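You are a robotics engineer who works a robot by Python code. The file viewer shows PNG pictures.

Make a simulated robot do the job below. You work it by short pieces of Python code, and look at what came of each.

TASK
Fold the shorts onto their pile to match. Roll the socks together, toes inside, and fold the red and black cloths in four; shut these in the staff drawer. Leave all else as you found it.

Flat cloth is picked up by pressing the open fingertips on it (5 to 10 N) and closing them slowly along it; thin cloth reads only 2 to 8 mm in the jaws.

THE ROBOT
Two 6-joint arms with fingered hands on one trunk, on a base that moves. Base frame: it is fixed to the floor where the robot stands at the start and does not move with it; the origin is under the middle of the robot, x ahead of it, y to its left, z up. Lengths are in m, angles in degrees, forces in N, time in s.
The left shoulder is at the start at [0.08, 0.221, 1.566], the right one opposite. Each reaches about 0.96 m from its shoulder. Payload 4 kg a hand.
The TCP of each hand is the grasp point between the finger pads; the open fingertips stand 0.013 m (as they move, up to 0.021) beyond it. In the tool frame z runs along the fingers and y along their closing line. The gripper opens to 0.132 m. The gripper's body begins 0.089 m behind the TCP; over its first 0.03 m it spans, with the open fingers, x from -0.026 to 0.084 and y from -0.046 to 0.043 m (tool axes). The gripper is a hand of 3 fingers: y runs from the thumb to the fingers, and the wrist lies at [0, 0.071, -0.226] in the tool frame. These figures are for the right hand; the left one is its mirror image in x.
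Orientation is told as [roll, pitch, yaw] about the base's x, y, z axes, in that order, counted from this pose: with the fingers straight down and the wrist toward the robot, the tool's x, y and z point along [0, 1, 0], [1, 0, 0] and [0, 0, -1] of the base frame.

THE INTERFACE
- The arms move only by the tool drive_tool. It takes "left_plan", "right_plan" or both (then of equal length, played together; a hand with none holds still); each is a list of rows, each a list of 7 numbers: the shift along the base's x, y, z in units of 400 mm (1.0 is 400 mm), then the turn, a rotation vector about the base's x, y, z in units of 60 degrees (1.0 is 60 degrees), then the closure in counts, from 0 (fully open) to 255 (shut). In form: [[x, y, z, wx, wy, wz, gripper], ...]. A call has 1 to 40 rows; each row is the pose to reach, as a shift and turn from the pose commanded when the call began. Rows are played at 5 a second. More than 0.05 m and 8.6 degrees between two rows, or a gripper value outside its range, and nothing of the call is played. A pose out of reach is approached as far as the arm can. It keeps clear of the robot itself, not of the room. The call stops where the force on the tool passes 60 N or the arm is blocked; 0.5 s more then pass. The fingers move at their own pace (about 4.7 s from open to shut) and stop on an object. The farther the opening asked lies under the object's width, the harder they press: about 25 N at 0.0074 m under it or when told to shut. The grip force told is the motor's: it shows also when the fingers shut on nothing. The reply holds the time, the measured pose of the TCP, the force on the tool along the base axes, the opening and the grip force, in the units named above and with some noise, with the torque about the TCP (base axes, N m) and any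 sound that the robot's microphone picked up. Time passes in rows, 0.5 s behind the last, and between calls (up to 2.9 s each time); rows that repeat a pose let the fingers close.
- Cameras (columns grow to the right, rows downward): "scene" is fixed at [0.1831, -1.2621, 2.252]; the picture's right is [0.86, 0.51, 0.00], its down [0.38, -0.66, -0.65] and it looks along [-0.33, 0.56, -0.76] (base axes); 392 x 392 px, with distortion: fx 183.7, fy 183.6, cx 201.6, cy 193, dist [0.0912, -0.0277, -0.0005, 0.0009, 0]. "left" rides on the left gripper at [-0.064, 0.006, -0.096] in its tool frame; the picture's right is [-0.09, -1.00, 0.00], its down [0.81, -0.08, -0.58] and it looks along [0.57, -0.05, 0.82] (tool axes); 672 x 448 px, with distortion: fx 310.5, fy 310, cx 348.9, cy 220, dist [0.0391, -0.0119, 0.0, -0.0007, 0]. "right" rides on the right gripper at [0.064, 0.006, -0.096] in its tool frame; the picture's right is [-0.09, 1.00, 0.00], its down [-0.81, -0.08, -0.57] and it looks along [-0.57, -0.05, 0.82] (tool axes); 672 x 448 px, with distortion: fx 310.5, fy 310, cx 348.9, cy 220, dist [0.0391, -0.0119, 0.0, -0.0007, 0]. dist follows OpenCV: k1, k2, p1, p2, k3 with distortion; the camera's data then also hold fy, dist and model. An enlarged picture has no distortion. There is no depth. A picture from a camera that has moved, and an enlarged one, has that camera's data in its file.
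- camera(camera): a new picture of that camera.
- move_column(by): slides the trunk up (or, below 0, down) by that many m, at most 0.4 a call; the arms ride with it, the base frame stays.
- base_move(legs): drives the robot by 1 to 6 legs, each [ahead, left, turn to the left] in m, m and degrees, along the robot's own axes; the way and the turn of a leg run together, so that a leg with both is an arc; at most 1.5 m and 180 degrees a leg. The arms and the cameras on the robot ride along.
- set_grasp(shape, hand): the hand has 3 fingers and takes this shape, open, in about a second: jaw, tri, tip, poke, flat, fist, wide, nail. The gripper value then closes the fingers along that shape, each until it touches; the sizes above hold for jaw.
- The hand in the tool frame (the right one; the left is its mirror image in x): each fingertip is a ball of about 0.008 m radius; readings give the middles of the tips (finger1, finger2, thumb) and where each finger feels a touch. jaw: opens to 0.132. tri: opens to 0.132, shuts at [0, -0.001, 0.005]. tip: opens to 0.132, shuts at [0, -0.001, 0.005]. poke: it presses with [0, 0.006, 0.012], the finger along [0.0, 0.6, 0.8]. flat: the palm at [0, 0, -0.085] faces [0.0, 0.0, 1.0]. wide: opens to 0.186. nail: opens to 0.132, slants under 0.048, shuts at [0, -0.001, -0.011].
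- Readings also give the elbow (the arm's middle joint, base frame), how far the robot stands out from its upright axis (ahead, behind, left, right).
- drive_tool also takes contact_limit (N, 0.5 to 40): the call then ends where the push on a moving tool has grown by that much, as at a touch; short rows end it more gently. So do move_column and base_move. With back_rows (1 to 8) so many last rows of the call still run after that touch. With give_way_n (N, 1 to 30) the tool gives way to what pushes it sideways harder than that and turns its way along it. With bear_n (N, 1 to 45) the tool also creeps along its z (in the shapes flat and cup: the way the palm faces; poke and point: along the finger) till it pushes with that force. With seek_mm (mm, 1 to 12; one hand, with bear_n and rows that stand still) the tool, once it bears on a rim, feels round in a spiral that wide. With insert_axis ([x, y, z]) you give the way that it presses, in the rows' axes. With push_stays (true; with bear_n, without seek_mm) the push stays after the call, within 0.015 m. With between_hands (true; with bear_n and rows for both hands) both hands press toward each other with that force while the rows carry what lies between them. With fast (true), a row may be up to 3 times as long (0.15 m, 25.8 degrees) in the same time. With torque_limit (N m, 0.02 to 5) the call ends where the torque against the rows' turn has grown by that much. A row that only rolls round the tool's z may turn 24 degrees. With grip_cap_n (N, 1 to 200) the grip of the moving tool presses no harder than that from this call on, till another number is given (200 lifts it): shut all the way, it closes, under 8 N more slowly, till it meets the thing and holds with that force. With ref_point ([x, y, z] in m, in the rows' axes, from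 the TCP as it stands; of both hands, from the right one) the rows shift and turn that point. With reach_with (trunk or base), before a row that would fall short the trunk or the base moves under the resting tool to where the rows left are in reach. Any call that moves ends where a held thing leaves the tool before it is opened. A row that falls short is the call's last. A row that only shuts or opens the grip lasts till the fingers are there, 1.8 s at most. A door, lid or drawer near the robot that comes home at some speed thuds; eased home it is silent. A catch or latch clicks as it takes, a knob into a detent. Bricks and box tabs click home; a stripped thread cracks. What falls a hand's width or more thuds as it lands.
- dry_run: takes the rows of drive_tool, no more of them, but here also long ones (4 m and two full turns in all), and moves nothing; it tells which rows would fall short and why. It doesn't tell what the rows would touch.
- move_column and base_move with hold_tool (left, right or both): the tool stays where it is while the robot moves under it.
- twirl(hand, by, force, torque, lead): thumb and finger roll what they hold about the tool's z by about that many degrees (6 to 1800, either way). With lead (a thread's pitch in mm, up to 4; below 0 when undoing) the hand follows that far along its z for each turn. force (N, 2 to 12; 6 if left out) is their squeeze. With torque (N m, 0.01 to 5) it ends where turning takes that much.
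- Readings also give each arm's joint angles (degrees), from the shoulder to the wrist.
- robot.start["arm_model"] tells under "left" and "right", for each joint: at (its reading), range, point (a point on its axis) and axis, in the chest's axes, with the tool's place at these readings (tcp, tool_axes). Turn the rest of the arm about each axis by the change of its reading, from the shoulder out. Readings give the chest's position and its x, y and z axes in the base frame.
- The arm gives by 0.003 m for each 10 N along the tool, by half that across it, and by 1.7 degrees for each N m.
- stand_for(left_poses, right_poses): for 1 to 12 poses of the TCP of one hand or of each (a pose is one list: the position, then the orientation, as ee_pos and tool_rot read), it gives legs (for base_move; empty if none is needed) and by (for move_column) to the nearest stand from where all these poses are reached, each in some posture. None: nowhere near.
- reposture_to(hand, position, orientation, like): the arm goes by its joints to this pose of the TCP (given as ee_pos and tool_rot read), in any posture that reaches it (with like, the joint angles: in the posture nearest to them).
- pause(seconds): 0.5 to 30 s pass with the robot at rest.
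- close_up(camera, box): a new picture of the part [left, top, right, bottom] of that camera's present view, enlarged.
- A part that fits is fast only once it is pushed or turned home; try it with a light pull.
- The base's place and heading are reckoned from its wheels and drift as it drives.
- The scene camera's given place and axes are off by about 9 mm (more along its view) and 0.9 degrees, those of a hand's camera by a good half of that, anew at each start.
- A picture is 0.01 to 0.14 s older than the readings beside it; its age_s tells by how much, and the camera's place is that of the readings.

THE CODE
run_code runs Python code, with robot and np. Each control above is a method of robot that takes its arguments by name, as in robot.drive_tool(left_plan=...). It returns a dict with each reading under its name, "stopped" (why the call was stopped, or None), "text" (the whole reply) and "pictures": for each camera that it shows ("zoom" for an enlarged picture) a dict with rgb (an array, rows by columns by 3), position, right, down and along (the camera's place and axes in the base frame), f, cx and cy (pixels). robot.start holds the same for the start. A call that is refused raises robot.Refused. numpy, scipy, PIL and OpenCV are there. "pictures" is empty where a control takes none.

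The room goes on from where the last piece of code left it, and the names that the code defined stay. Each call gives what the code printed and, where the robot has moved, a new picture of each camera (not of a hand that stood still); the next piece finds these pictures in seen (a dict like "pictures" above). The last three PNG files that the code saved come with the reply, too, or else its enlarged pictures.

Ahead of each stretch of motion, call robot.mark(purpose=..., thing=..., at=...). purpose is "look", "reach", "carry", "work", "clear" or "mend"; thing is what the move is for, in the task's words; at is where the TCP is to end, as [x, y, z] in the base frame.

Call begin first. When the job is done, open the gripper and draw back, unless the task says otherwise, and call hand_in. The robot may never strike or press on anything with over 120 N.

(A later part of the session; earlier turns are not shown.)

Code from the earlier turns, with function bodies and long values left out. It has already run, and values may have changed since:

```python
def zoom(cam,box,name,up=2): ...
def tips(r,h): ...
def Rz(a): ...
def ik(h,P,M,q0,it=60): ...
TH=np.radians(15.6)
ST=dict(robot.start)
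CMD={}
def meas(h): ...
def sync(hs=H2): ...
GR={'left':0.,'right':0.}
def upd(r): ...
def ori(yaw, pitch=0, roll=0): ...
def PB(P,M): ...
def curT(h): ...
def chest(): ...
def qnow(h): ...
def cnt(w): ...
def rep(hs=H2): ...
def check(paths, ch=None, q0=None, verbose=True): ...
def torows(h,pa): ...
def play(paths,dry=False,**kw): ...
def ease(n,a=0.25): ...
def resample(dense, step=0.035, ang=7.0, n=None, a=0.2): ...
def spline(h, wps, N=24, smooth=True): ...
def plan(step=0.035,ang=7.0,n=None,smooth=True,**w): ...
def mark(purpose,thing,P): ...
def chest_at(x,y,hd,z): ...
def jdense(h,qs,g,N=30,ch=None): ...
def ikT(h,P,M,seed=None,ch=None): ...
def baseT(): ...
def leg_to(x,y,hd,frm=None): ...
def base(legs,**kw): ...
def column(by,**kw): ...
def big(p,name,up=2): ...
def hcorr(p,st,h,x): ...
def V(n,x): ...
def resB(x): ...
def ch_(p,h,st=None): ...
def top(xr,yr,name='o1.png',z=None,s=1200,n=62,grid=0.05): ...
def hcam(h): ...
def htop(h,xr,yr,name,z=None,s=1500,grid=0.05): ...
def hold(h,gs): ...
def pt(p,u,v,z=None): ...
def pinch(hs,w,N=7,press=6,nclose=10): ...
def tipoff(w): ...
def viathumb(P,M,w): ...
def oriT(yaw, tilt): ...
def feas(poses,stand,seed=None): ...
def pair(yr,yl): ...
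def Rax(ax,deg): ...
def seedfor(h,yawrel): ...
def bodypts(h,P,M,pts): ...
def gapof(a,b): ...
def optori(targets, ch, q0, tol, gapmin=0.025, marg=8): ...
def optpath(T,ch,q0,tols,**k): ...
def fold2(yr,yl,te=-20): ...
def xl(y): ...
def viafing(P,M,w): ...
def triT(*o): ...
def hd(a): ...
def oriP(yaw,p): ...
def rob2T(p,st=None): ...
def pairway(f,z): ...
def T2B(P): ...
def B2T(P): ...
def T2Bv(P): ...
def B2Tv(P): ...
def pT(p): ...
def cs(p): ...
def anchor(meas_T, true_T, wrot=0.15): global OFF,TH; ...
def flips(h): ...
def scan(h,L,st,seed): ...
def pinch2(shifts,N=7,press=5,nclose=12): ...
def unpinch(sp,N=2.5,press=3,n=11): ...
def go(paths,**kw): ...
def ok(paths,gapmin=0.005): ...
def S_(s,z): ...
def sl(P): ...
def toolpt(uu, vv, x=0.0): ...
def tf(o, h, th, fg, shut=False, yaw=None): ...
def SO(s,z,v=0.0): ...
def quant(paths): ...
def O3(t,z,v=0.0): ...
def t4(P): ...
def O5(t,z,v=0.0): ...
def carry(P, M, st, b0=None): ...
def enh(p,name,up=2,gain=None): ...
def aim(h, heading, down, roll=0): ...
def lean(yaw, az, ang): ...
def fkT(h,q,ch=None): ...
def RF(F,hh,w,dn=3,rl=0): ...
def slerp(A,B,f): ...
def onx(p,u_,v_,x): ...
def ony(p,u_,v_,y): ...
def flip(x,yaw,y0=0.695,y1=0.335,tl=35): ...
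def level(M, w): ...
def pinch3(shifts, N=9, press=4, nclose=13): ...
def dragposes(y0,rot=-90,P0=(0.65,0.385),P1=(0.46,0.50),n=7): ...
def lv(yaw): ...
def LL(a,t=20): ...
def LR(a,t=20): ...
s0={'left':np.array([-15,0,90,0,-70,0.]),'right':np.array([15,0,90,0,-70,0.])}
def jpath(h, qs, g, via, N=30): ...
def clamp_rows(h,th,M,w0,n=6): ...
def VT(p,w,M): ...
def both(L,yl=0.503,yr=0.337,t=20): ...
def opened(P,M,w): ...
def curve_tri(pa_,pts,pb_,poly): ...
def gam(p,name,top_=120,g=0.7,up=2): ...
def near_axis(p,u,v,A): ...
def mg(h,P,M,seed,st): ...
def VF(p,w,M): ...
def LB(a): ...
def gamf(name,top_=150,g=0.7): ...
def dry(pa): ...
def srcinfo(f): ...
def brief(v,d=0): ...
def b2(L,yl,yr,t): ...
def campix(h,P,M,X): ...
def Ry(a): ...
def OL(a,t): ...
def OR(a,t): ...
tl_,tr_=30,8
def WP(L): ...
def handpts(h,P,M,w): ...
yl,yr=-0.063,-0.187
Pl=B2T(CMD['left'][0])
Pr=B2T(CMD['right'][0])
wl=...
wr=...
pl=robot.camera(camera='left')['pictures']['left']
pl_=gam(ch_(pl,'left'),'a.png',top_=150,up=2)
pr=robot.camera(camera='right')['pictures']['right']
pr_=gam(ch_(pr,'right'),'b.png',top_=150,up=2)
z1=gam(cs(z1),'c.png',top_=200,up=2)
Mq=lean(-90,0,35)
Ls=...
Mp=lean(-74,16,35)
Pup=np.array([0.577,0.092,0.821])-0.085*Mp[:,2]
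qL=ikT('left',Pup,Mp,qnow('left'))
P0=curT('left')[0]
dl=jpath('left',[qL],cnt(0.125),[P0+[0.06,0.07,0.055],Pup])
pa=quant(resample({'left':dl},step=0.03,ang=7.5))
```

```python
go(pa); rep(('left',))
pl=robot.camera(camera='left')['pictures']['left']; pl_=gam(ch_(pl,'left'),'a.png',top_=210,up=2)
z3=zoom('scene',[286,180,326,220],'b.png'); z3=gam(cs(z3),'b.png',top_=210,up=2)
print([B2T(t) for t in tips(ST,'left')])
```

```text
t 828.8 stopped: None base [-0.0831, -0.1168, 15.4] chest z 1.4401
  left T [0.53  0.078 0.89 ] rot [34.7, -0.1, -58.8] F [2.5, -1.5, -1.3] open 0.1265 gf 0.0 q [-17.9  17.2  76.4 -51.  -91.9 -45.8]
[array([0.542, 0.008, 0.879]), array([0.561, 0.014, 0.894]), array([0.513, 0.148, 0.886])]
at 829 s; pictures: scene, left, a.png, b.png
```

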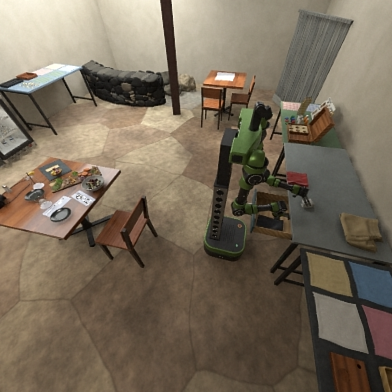

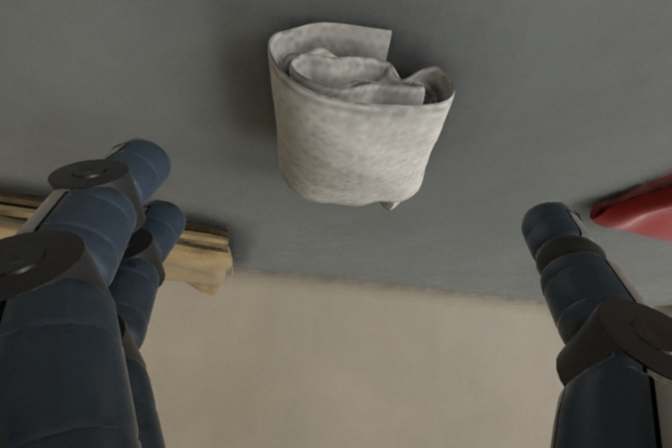

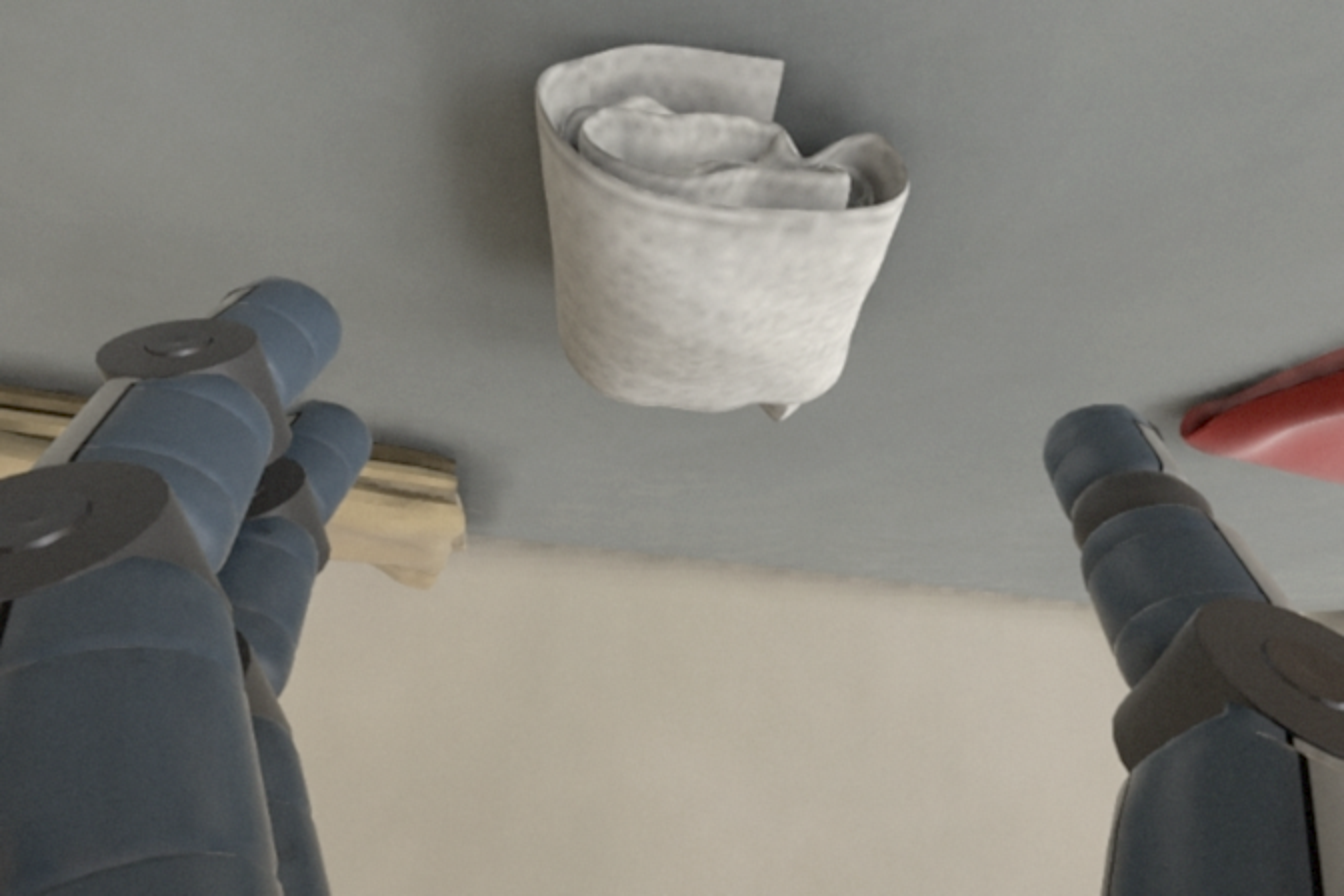

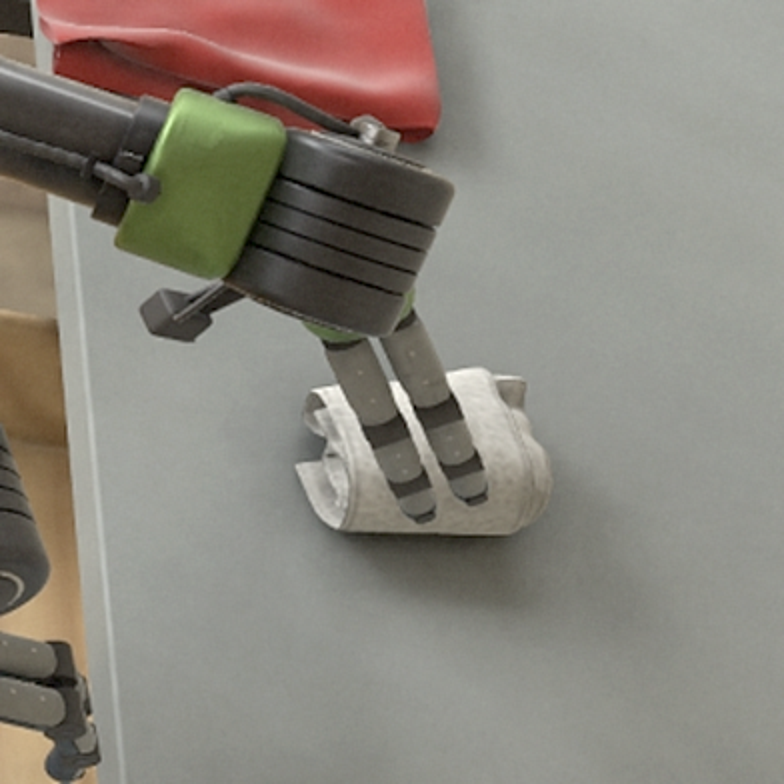

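```python
print('cuff',pt(pl_,782,62,0.803),pt(z3,296,463,0.803))
for nm,(u,v,z) in dict(rear=(538,90,0.818),rear2=(548,200,0.822),rear3=(562,345,0.822),front=(908,185,0.83),front2=(862,310,0.83),front3=(845,370,0.83),topnear=(730,210,0.845),far=(700,410,0.845),bottom=(650,45,0.802)).items():
    print(nm,pt(pl_,u,v,z))
print('scene finger',pt(z3,420,510,0.879))
```

```text
cuff [0.524 0.087 0.803] [0.517 0.08  0.803]
rear [0.538 0.038 0.818]
rear2 [0.565 0.044 0.822]
rear3 [0.639 0.059 0.822]
front [0.52  0.115 0.83 ]
front2 [0.564 0.134 0.83 ]
front3 [0.599 0.151 0.83 ]
topnear [0.525 0.077 0.845]
far [0.621 0.106 0.845]
bottom [0.532 0.059 0.802]
scene finger [ 0.536 -0.005  0.879]
at 829 s; pictures: none, as the robot has not moved
```

```python
Mp=lean(-73,17,35)
PG=np.array([0.572,0.090,0.8215])
wp=[(PG-0.03*Mp[:,2],Mp,cnt(0.118)),(PG,Mp,cnt(0.112))]
pa=quant(plan(left=wp,step=0.014)); check(pa)
mark('reach','socks',PG); go(pa); rep(('left',))
Pb,Mb=CMD['left'][0],CMD['left'][1]
rows_=[(Pb,Mb,cnt(w)) for w in (0.104,0.096,0.088,0.08,0.073,0.066,0.06,0.055,0.055)]
play({'left':rows_},grip_cap_n=5); rep(('left',))
pl=robot.camera(camera='left')['pictures']['left']; pl_=gam(ch_(pl,'left'),'a.png',top_=210,up=1)
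z3=zoom('scene',[292,188,322,218],'b.png'); z3=gam(cs(z3),'b.png',top_=210,up=2)
```

```text
left n 7 maxerr 0.0000 bad [] margin [ 89.  84.  46. 112.  24. 128.] maxdq 5 wall 0.587 low 0.837 qend [-15.  28.  48. -52. -80. -32.]
t 830.8 stopped: None base [-0.0831, -0.1168, 15.4] chest z 1.4401
  left T [0.572 0.089 0.821] rot [34.8, 0.0, -57.6] F [2.3, -0.7, -0.4] open 0.1117 gf 0.0 q [-15.5  27.5  48.9 -52.1 -80.2 -33.1]
t 834.8 stopped: None base [-0.0831, -0.1168, 15.4] chest z 1.4401
  left T [0.572 0.089 0.821] rot [34.8, 0.0, -57.6] F [2.4, -0.8, -0.4] open 0.0491 gf 0.6 q [-15.5  27.5  48.9 -52.1 -80.2 -33.1]
at 835 s; pictures: scene, left, a.png, b.png
```

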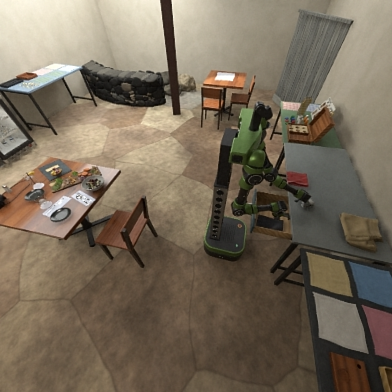

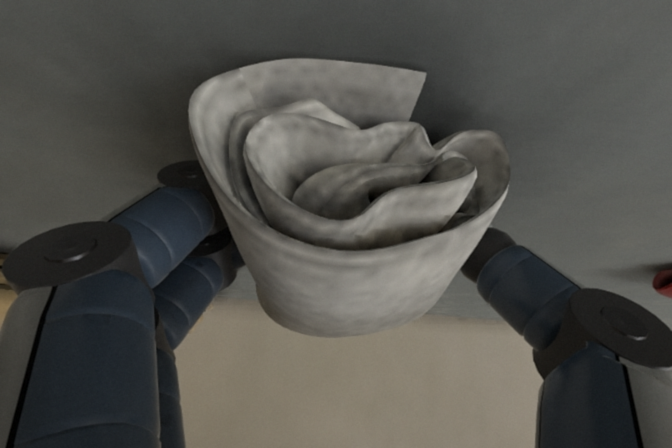

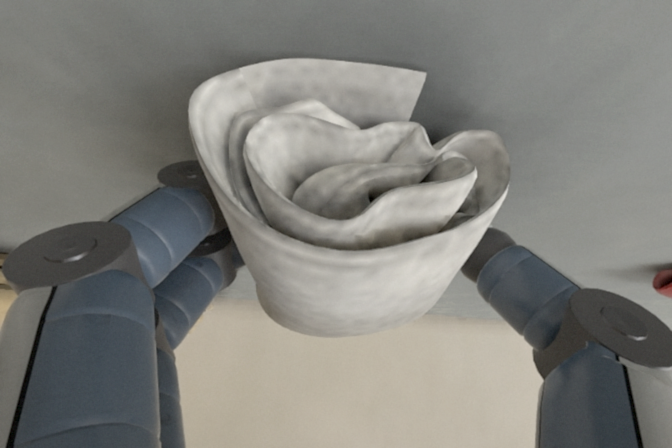

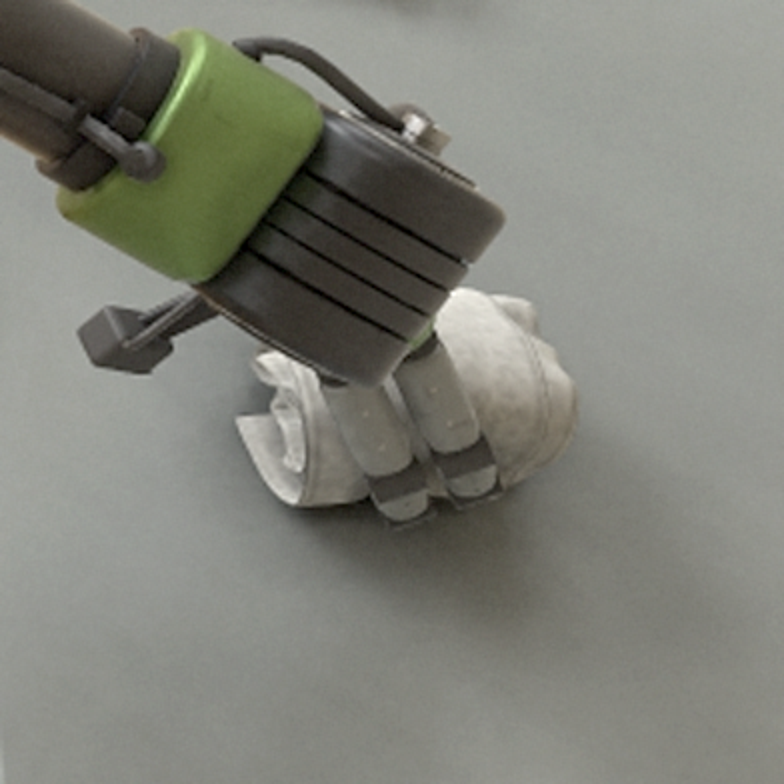

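```python
play({'left':[(Pb,Mb,cnt(w)) for w in (0.046,0.041,0.041)]},grip_cap_n=5); rep(('left',))
pa=plan(left=[(PG+[-0.004,-0.001,0.035],Mp,None)],step=0.008)
mark('carry','socks',[0.435,0.09,0.682]); go(pa); rep(('left',))
pl=robot.camera(camera='left')['pictures']['left']; pl_=gam(ch_(pl,'left'),'a.png',top_=210,up=1)
z3=zoom('scene',[292,186,322,216],'b.png'); z3=gam(cs(z3),'b.png',top_=210,up=2)
```

```text
t 836.1 stopped: None base [-0.0831, -0.1168, 15.4] chest z 1.4401
  left T [0.572 0.089 0.822] rot [34.8, 0.0, -57.6] F [2.7, -0.9, 0.0] open 0.0376 gf 1.3 q [-15.5  27.5  48.9 -52.1 -80.2 -33.1]
t 838.5 stopped: None base [-0.0831, -0.1168, 15.4] chest z 1.4401
  left T [0.568 0.088 0.857] rot [34.8, 0.0, -57.6] F [2.3, -0.8, -1.1] open 0.0367 gf 0.5 q [-15.7  24.6  59.8 -51.2 -85.3 -39.2]
at 838 s; pictures: scene, left, a.png, b.png
```

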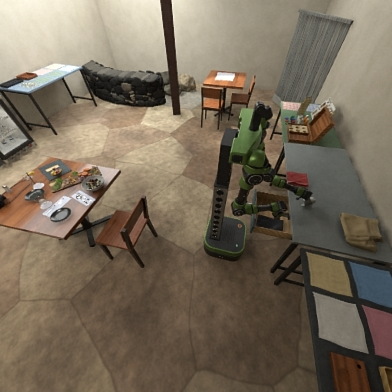

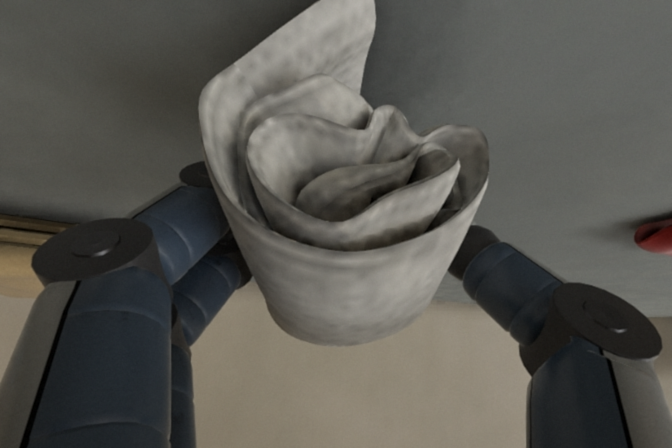

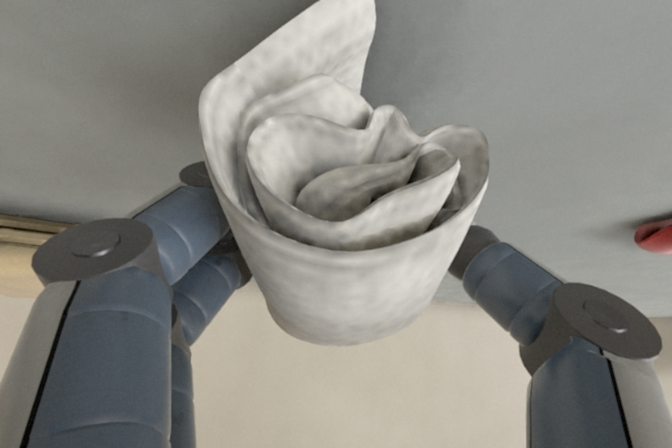

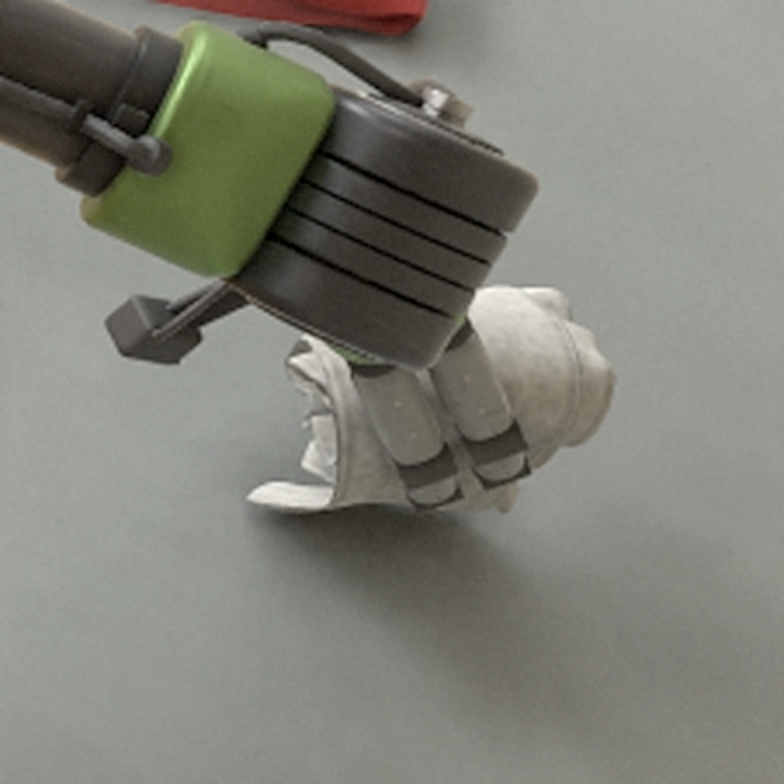

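```python
g1=cnt(0.032)
Mq=lean(-88,2,35); Mm=lean(-80,10,35)
wp=[([0.55,0.09,0.878],Mp,g1),([0.46,0.105,0.885],Mm,g1),([0.375,0.118,0.868],Mq,g1),([0.352,0.12,0.81],Mq,g1),([0.356,0.12,0.742],Mq,g1)]
pa=quant(plan(left=wp,step=0.016)); check(pa); assert dry(pa)
go(pa,grip_cap_n=5); rep(('left',))
pl=robot.camera(camera='left')['pictures']['left']; pl_=gam(ch_(pl,'left'),'a.png',top_=210,up=2)
z3=zoom('scene',[262,186,312,236],'b.png'); z3=gam(cs(z3),'b.png',top_=210,up=2)
```

```text
left n 26 maxerr 0.0001 bad [] margin [ 90.  52.  41. 110.  26. 116.] maxdq 5 wall 0.582 low 0.757 qend [-17. -10.  83. -54. -67. -38.]
t 844.1 stopped: None base [-0.0831, -0.1168, 15.4] chest z 1.4401
  left T [0.355 0.12  0.742] rot [34.7, -0.1, -72.5] F [2.0, -1.4, -0.7] open 0.0287 gf 0.7 q [-16.7 -10.6  83.7 -54.  -67.7 -38.5]
at 844 s; pictures: scene, left, a.png, b.png
```

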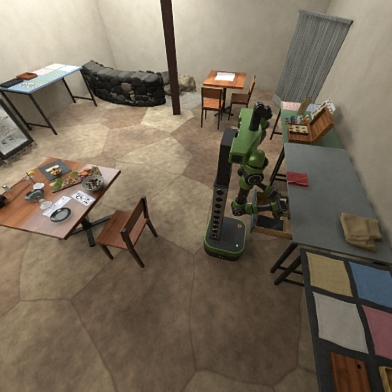

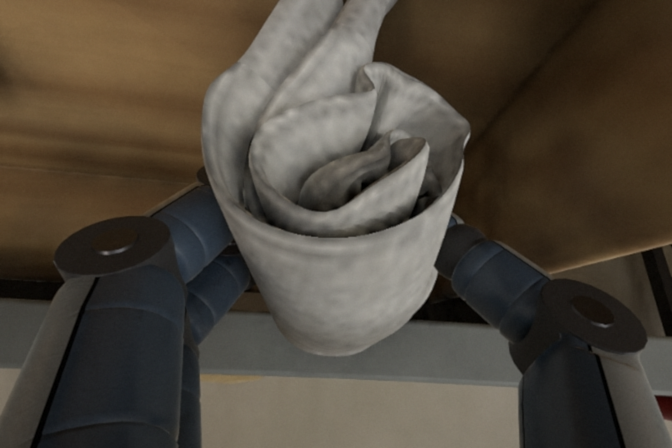

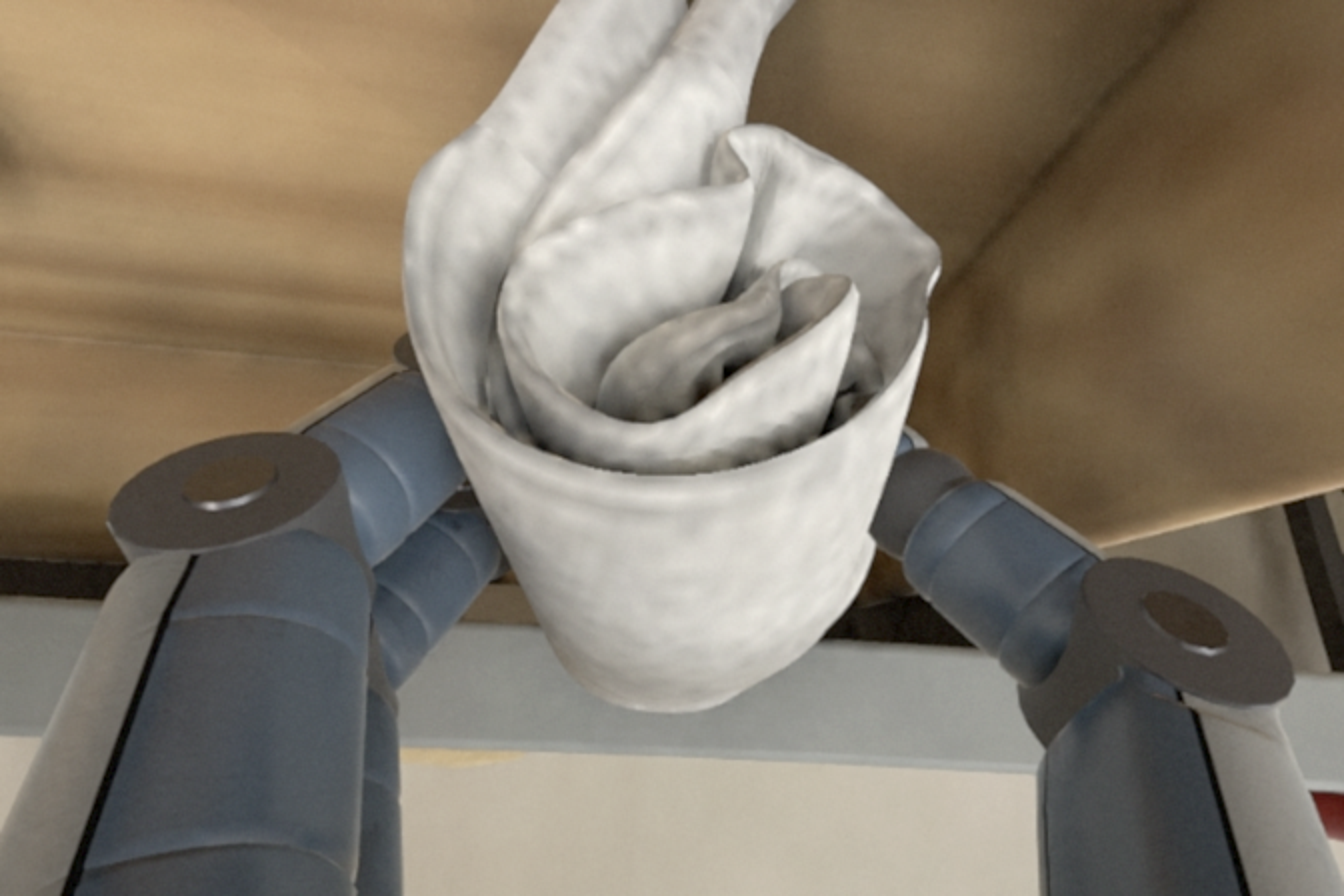

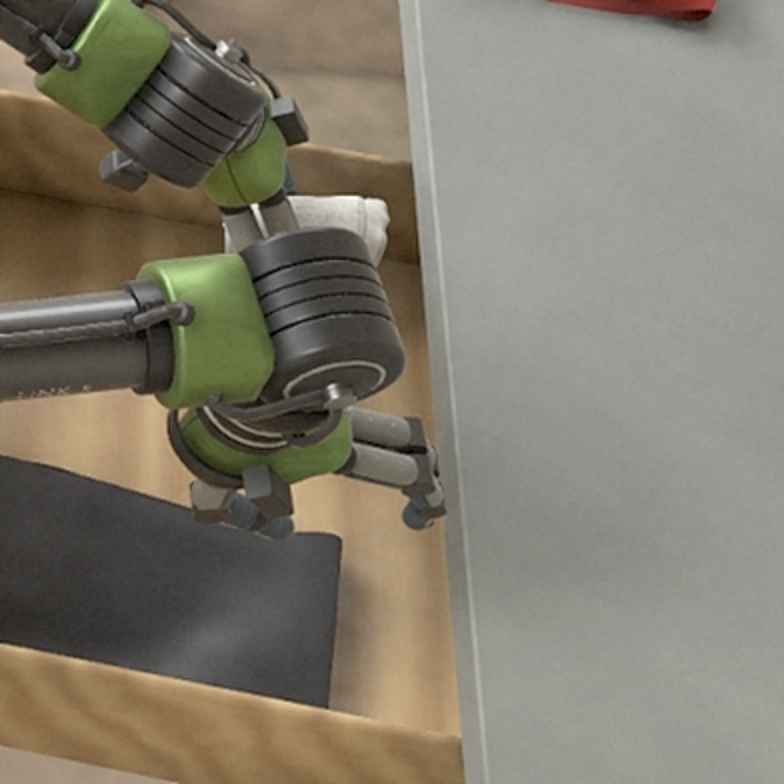

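```python
wp=[([0.36,0.103,0.72],Mq,None),([0.363,0.083,0.70],Mq,None),([0.366,0.068,0.685],Mq,None)]
pa=plan(left=wp,step=0.011); check(pa)
mark('carry','socks',[0.426,0.066,0.684]); go(pa); rep(('left',))
pl=robot.camera(camera='left')['pictures']['left']; gam(ch_(pl,'left'),'b.png',top_=210,up=1)
pa=plan(left=[([0.426,0.066,0.684],Mq,None)],step=0.012); check(pa)
go(pa,contact_limit=5); rep(('left',))
pl=robot.camera(camera='left')['pictures']['left']; pl_=gam(ch_(pl,'left'),'a.png',top_=210,up=1)
z3=zoom('scene',[268,190,308,230],'c.png'); z3=gam(cs(z3),'c.png',top_=210,up=2)
```

```text
left n 9 maxerr 0.0001 bad [] margin [ 82.  56.  61. 107.  47. 135.] maxdq 3 wall 0.381 low 0.700 qend [-25.  -1.  63. -57. -68. -24.]
t 846.6 stopped: None base [-0.0831, -0.1168, 15.4] chest z 1.4401
  left T [0.365 0.067 0.686] rot [34.7, -0.1, -72.4] F [1.8, -0.8, 0.2] open 0.0287 gf 0.5 q [-25.5  -1.6  63.9 -56.2 -68.3 -24. ]
left n 6 maxerr 0.0000 bad [] margin [ 82.  66.  49. 105.  48. 148.] maxdq 3 wall 0.441 low 0.699 qend [-21.   9.  51. -59. -64. -23.]
t 849.6 stopped: None base [-0.0831, -0.1168, 15.4] chest z 1.4401
  left T [0.425 0.065 0.685] rot [34.7, -0.1, -72.4] F [1.7, -1.4, -0.7] open 0.0287 gf 0.4 q [-21.7   8.1  52.1 -58.  -64.3 -24. ]
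at 850 s; pictures: scene, left, b.png, a.png, c.png
```

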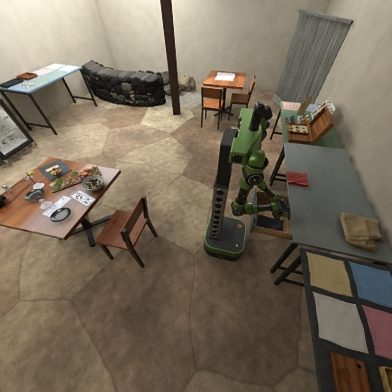

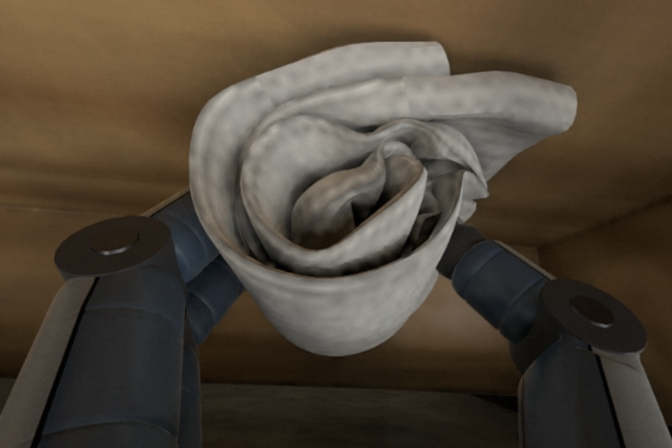

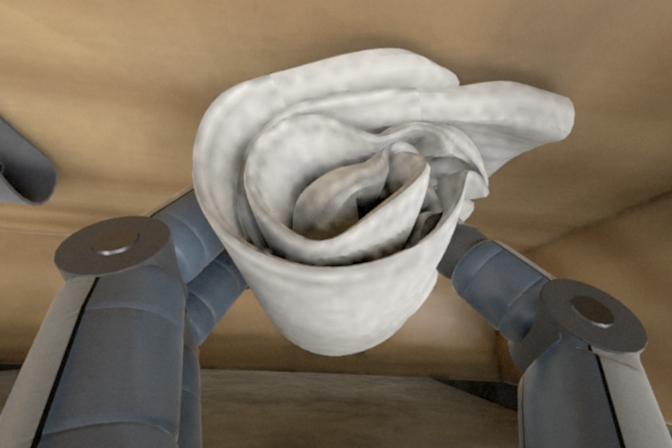

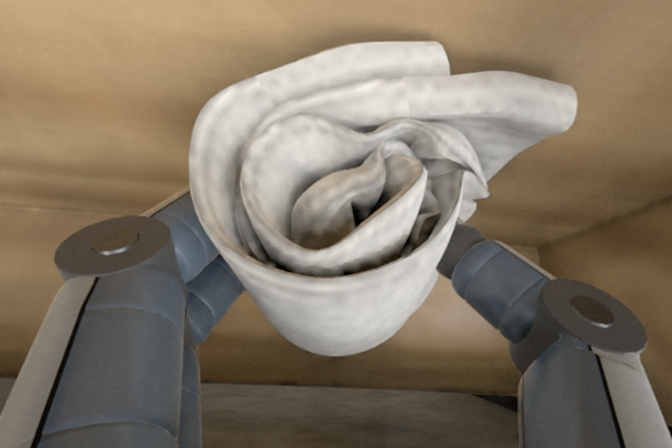

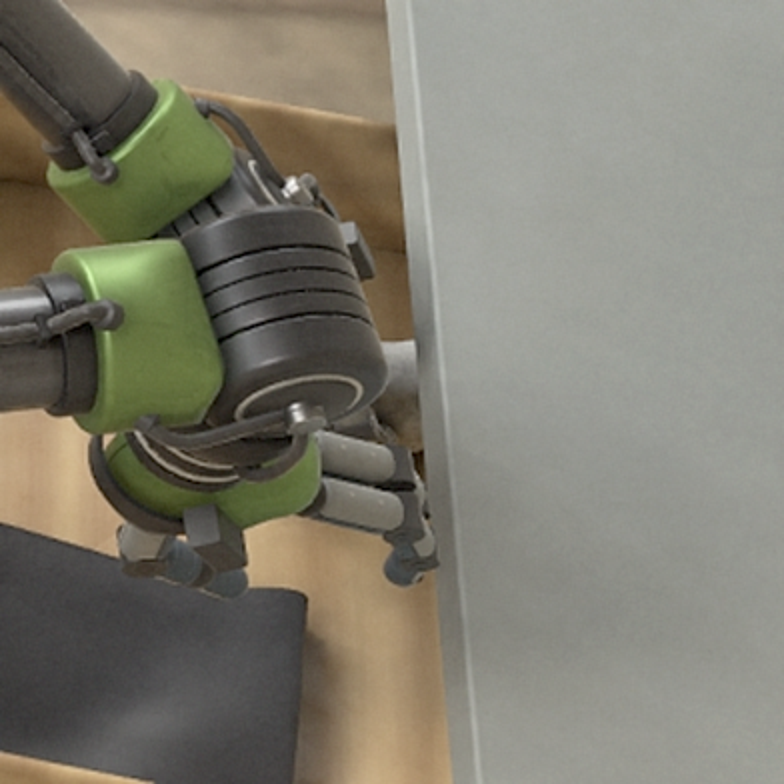

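```python
PR_=np.array([0.44,0.066,0.684])
go(plan(left=[(PR_,Mq,None)],step=0.007),contact_limit=4); rep(('left',))
Pb,Mb=CMD['left'][0],CMD['left'][1]
mark('clear','socks',[0.33,0.07,0.82])
play({'left':[(Pb,Mb,cnt(w)) for w in (0.045,0.06,0.075,0.09,0.104,0.112,0.112)]},grip_cap_n=200); rep(('left',))
pl=robot.camera(camera='left')['pictures']['left']; gam(ch_(pl,'left'),'b.png',top_=210,up=1)
P1=B2T(CMD['left'][0])
pa=plan(left=[(P1-0.04*Mq[:,2],Mq,None),(P1-0.10*Mq[:,2]+[-0.01,0,-0.005],Mq,None)],step=0.014); check(pa)
go(pa); rep(('left',))
pl=robot.camera(camera='left')['pictures']['left']; pl_=gam(ch_(pl,'left'),'a.png',top_=210,up=2)
```

```text
t 850.7 stopped: None base [-0.0831, -0.1168, 15.4] chest z 1.4401
  left T [0.44  0.065 0.685] rot [34.7, -0.1, -72.4] F [2.4, -1.0, -0.5] open 0.0287 gf 0.2 q [-20.9  10.7  48.6 -58.6 -63.2 -23.5]
t 854.5 stopped: None base [-0.0831, -0.1168, 15.4] chest z 1.4401
  left T [0.439 0.065 0.685] rot [34.7, -0.1, -72.4] F [2.4, -1.4, -0.7] open 0.112 gf 0.0 q [-20.9  10.7  48.5 -58.6 -63.2 -23.5]
left n 9 maxerr 0.0001 bad [] margin [ 82.  60.  48. 106.  39. 136.] maxdq 5 wall 0.452 low 0.705 qend [-25.  -6.  82. -53. -76. -36.]
t 856.8 stopped: None base [-0.0831, -0.1168, 15.4] chest z 1.4401
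  left T [0.372 0.063 0.761] rot [34.7, -0.1, -72.5] F [3.0, -0.8, -1.3] open 0.112 gf 0.0 q [-25.5  -6.4  83.1 -52.4 -76.7 -36.3]
at 857 s; pictures: scene, left, b.png, a.png
```

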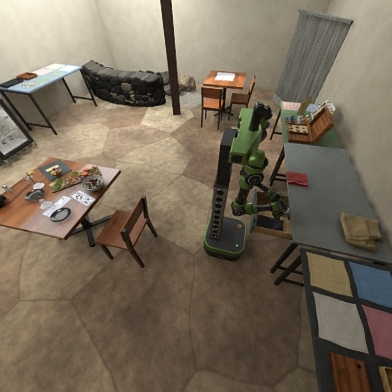

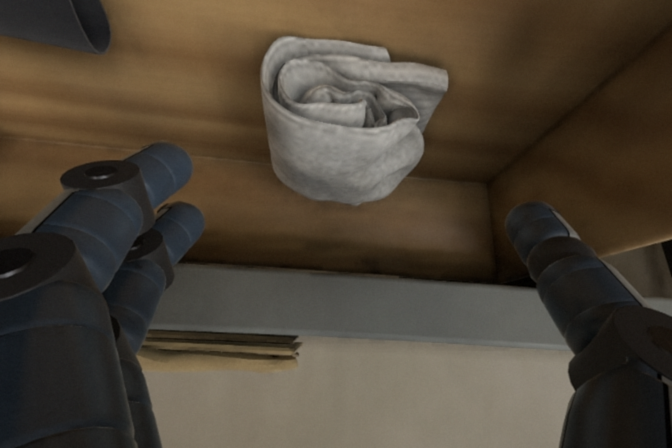

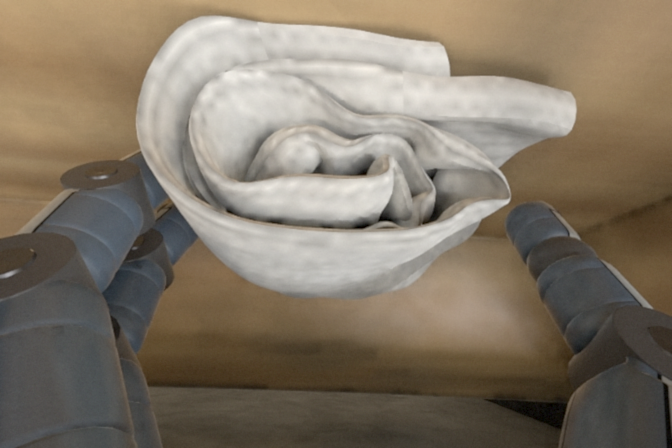

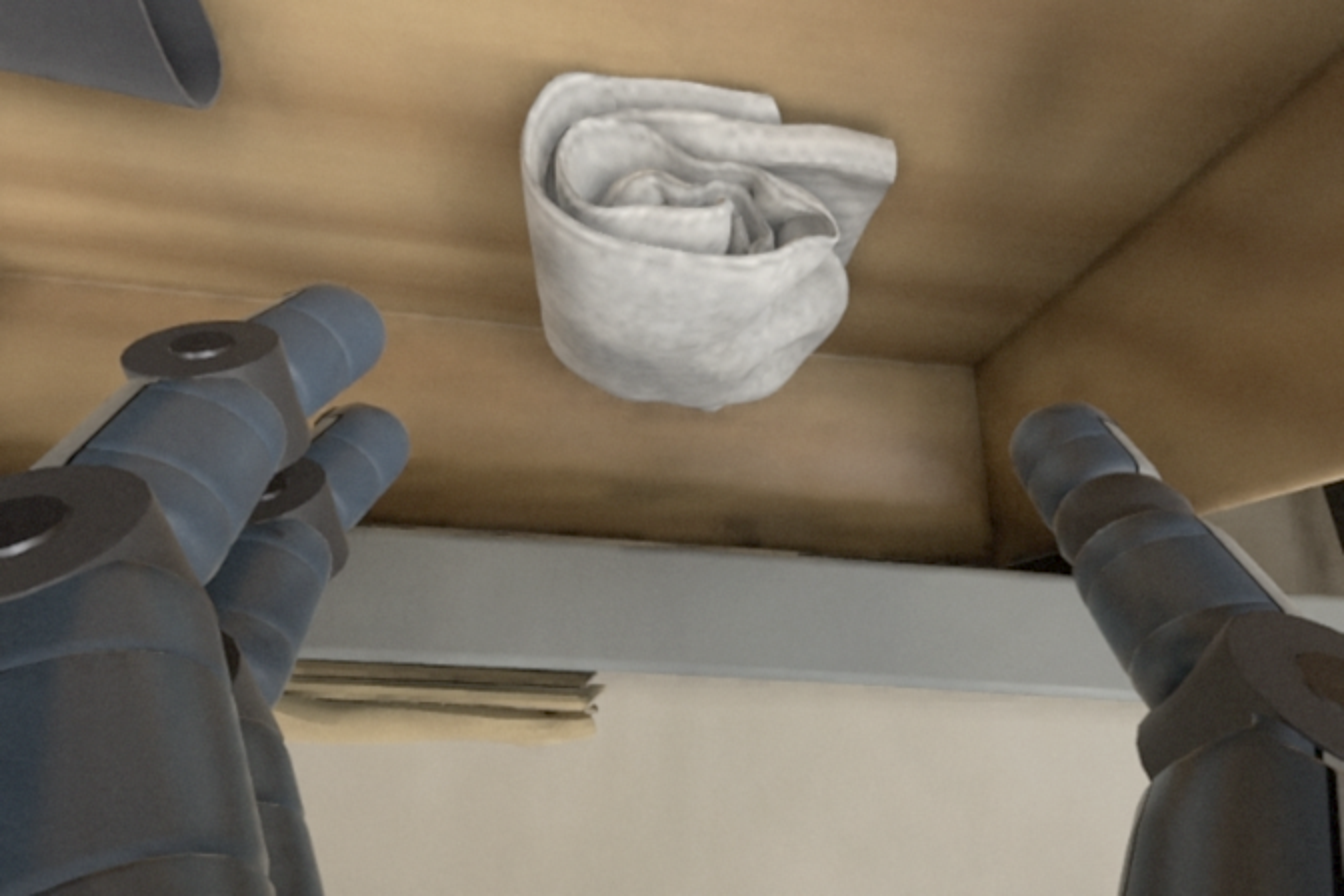

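```python
print('roll near',pt(pl_,580,75,0.664),pt(pl_,775,100,0.664),pt(pl_,895,140,0.668),'black fold',pt(pl_,205,105,0.675),'left wall',pt(pl_,1344,55,0.661),pt(pl_,975,365,0.661))
tl_,tr_=5,20
PLe=np.array([0.345,-0.005,0.875]); PRe=np.array([0.345,-0.19,0.875])
qL=ikT('left',PLe,OL(76,tl_),s0['left']); qR=ikT('right',PRe,OR(76,tr_),qnow('right'))
P0=B2T(CMD['left'][0])
dl=jpath('left',[qL],cnt(0.066),[P0+[-0.04,-0.01,0.07],PLe]); dr=jpath('right',[qR],cnt(0.066),[PRe])
pa=quant(resample({'left':dl,'right':dr},step=0.03,ang=7.5)); check(pa); print(dry(pa))
for P,M_,g in pa['left']: 
    w=0.132*(1-g/255); Pt=B2T(P); Mt=Rz(-TH)@M_
    print(np.round(Pt,3),round(w,3),'thumb',np.round(Pt+Mt@np.array([0,-tipoff(w),0.004]),3),'fing',np.round(Pt+Mt@np.array([0,tipoff(w),0.005]),3))
```

```text
roll near [0.388 0.028 0.664] [0.387 0.077 0.664] [0.39  0.109 0.668] black fold [ 0.403 -0.064  0.675] left wall [0.359 0.202 0.661] [0.514 0.2   0.661]
left n 16 maxerr 0.0000 bad [] margin [ 76.  41.  41. 112.  40. 137.] maxdq 6 wall 0.384 low 0.782 qend [-31. -23. 106. -18. -50.  34.]
right n 16 maxerr 0.0001 bad [] margin [ 90.  41.  37. 154.  21. 163.] maxdq 4 wall 0.370 low 0.821 qend [-13. -25. 106.  10. -45.  -9.]
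 arm gap 0.054
True
[0.369 0.064 0.766] 0.112 thumb [0.368 0.128 0.76 ] fing [ 0.375 -0.     0.764]
[0.362 0.064 0.774] 0.108 thumb [0.36  0.126 0.764] fing [0.37  0.001 0.777]
[0.354 0.063 0.785] 0.108 thumb [0.35  0.123 0.769] fing [0.364 0.001 0.795]
[0.347 0.062 0.796] 0.102 thumb [0.342 0.117 0.775] fing [0.358 0.005 0.811]
[0.341 0.06  0.806] 0.102 thumb [0.335 0.113 0.78 ] fing [0.353 0.006 0.827]
[0.336 0.058 0.815] 0.095 thumb [0.33  0.105 0.785] fing [0.35 0.01 0.84]
[0.333 0.056 0.824] 0.095 thumb [0.326 0.099 0.789] fing [0.348 0.011 0.854]
[0.333 0.054 0.832] 0.089 thumb [0.325 0.091 0.795] fing [0.348 0.015 0.865]
[0.333 0.05  0.839] 0.089 thumb [0.325 0.082 0.799] fing [0.349 0.015 0.876]
[0.333 0.044 0.846] 0.082 thumb [0.325 0.07  0.805] fing [0.349 0.016 0.884]
[0.334 0.037 0.853] 0.082 thumb [0.326 0.058 0.809] fing [0.35  0.013 0.894]
[0.335 0.028 0.859] 0.076 thumb [0.328 0.043 0.816] fing [0.351 0.011 0.9  ]
[0.337 0.018 0.865] 0.076 thumb [0.33  0.028 0.82 ] fing [0.353 0.006 0.907]
[0.34  0.008 0.87 ] 0.07 thumb [0.333 0.013 0.827] fing [0.356 0.001 0.91 ]
[ 0.343 -0.     0.873] 0.07 thumb [0.336 0.001 0.83 ] fing [ 0.358 -0.003  0.914]
[ 0.345 -0.005  0.875] 0.066 thumb [ 0.339 -0.005  0.834] fing [ 0.36  -0.005  0.914]
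at 857 s; pictures: scene
```

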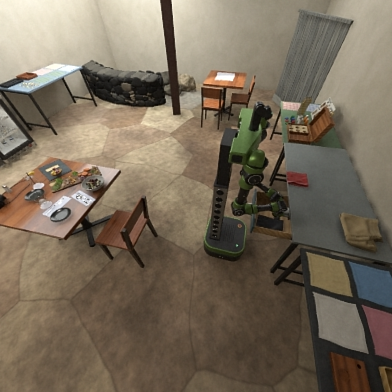

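```python
mark('reach','red cloth',[0.28,0.53,0.875]); go(pa)
base([leg_to(-0.20,0.435,0)]); rep()
pl=robot.camera(camera='left')['pictures']['left']; pl_=gam(ch_(pl,'left'),'a.png',top_=190,up=2)
pr=robot.camera(camera='right')['pictures']['right']; pr_=gam(ch_(pr,'right'),'b.png',top_=210,up=2)
z1=zoom('scene',[268,158,312,202],'c.png'); z1=gam(cs(z1),'c.png',top_=200,up=2)
```

```text
base T [-0.205  0.432  0.262] None
t 863.9 stopped: None base [-0.3032, 0.3726, 15.7] chest z 1.4401
  left T [0.265 0.521 0.876] rot [-5.0, -75.9, 15.5] F [4.7, -1.7, -0.5] open 0.066 gf 0.1 q [-30.9 -23.7 106.2 -18.2 -50.4  33.9]
  right T [0.266 0.337 0.875] rot [20.0, -75.8, 15.7] F [0.2, 0.6, 0.0] open 0.0654 gf 0.1 q [-13.7 -25.4 106.7  10.1 -45.5  -8.9]
at 864 s; pictures: scene, right, left, a.png, b.png, c.png
```

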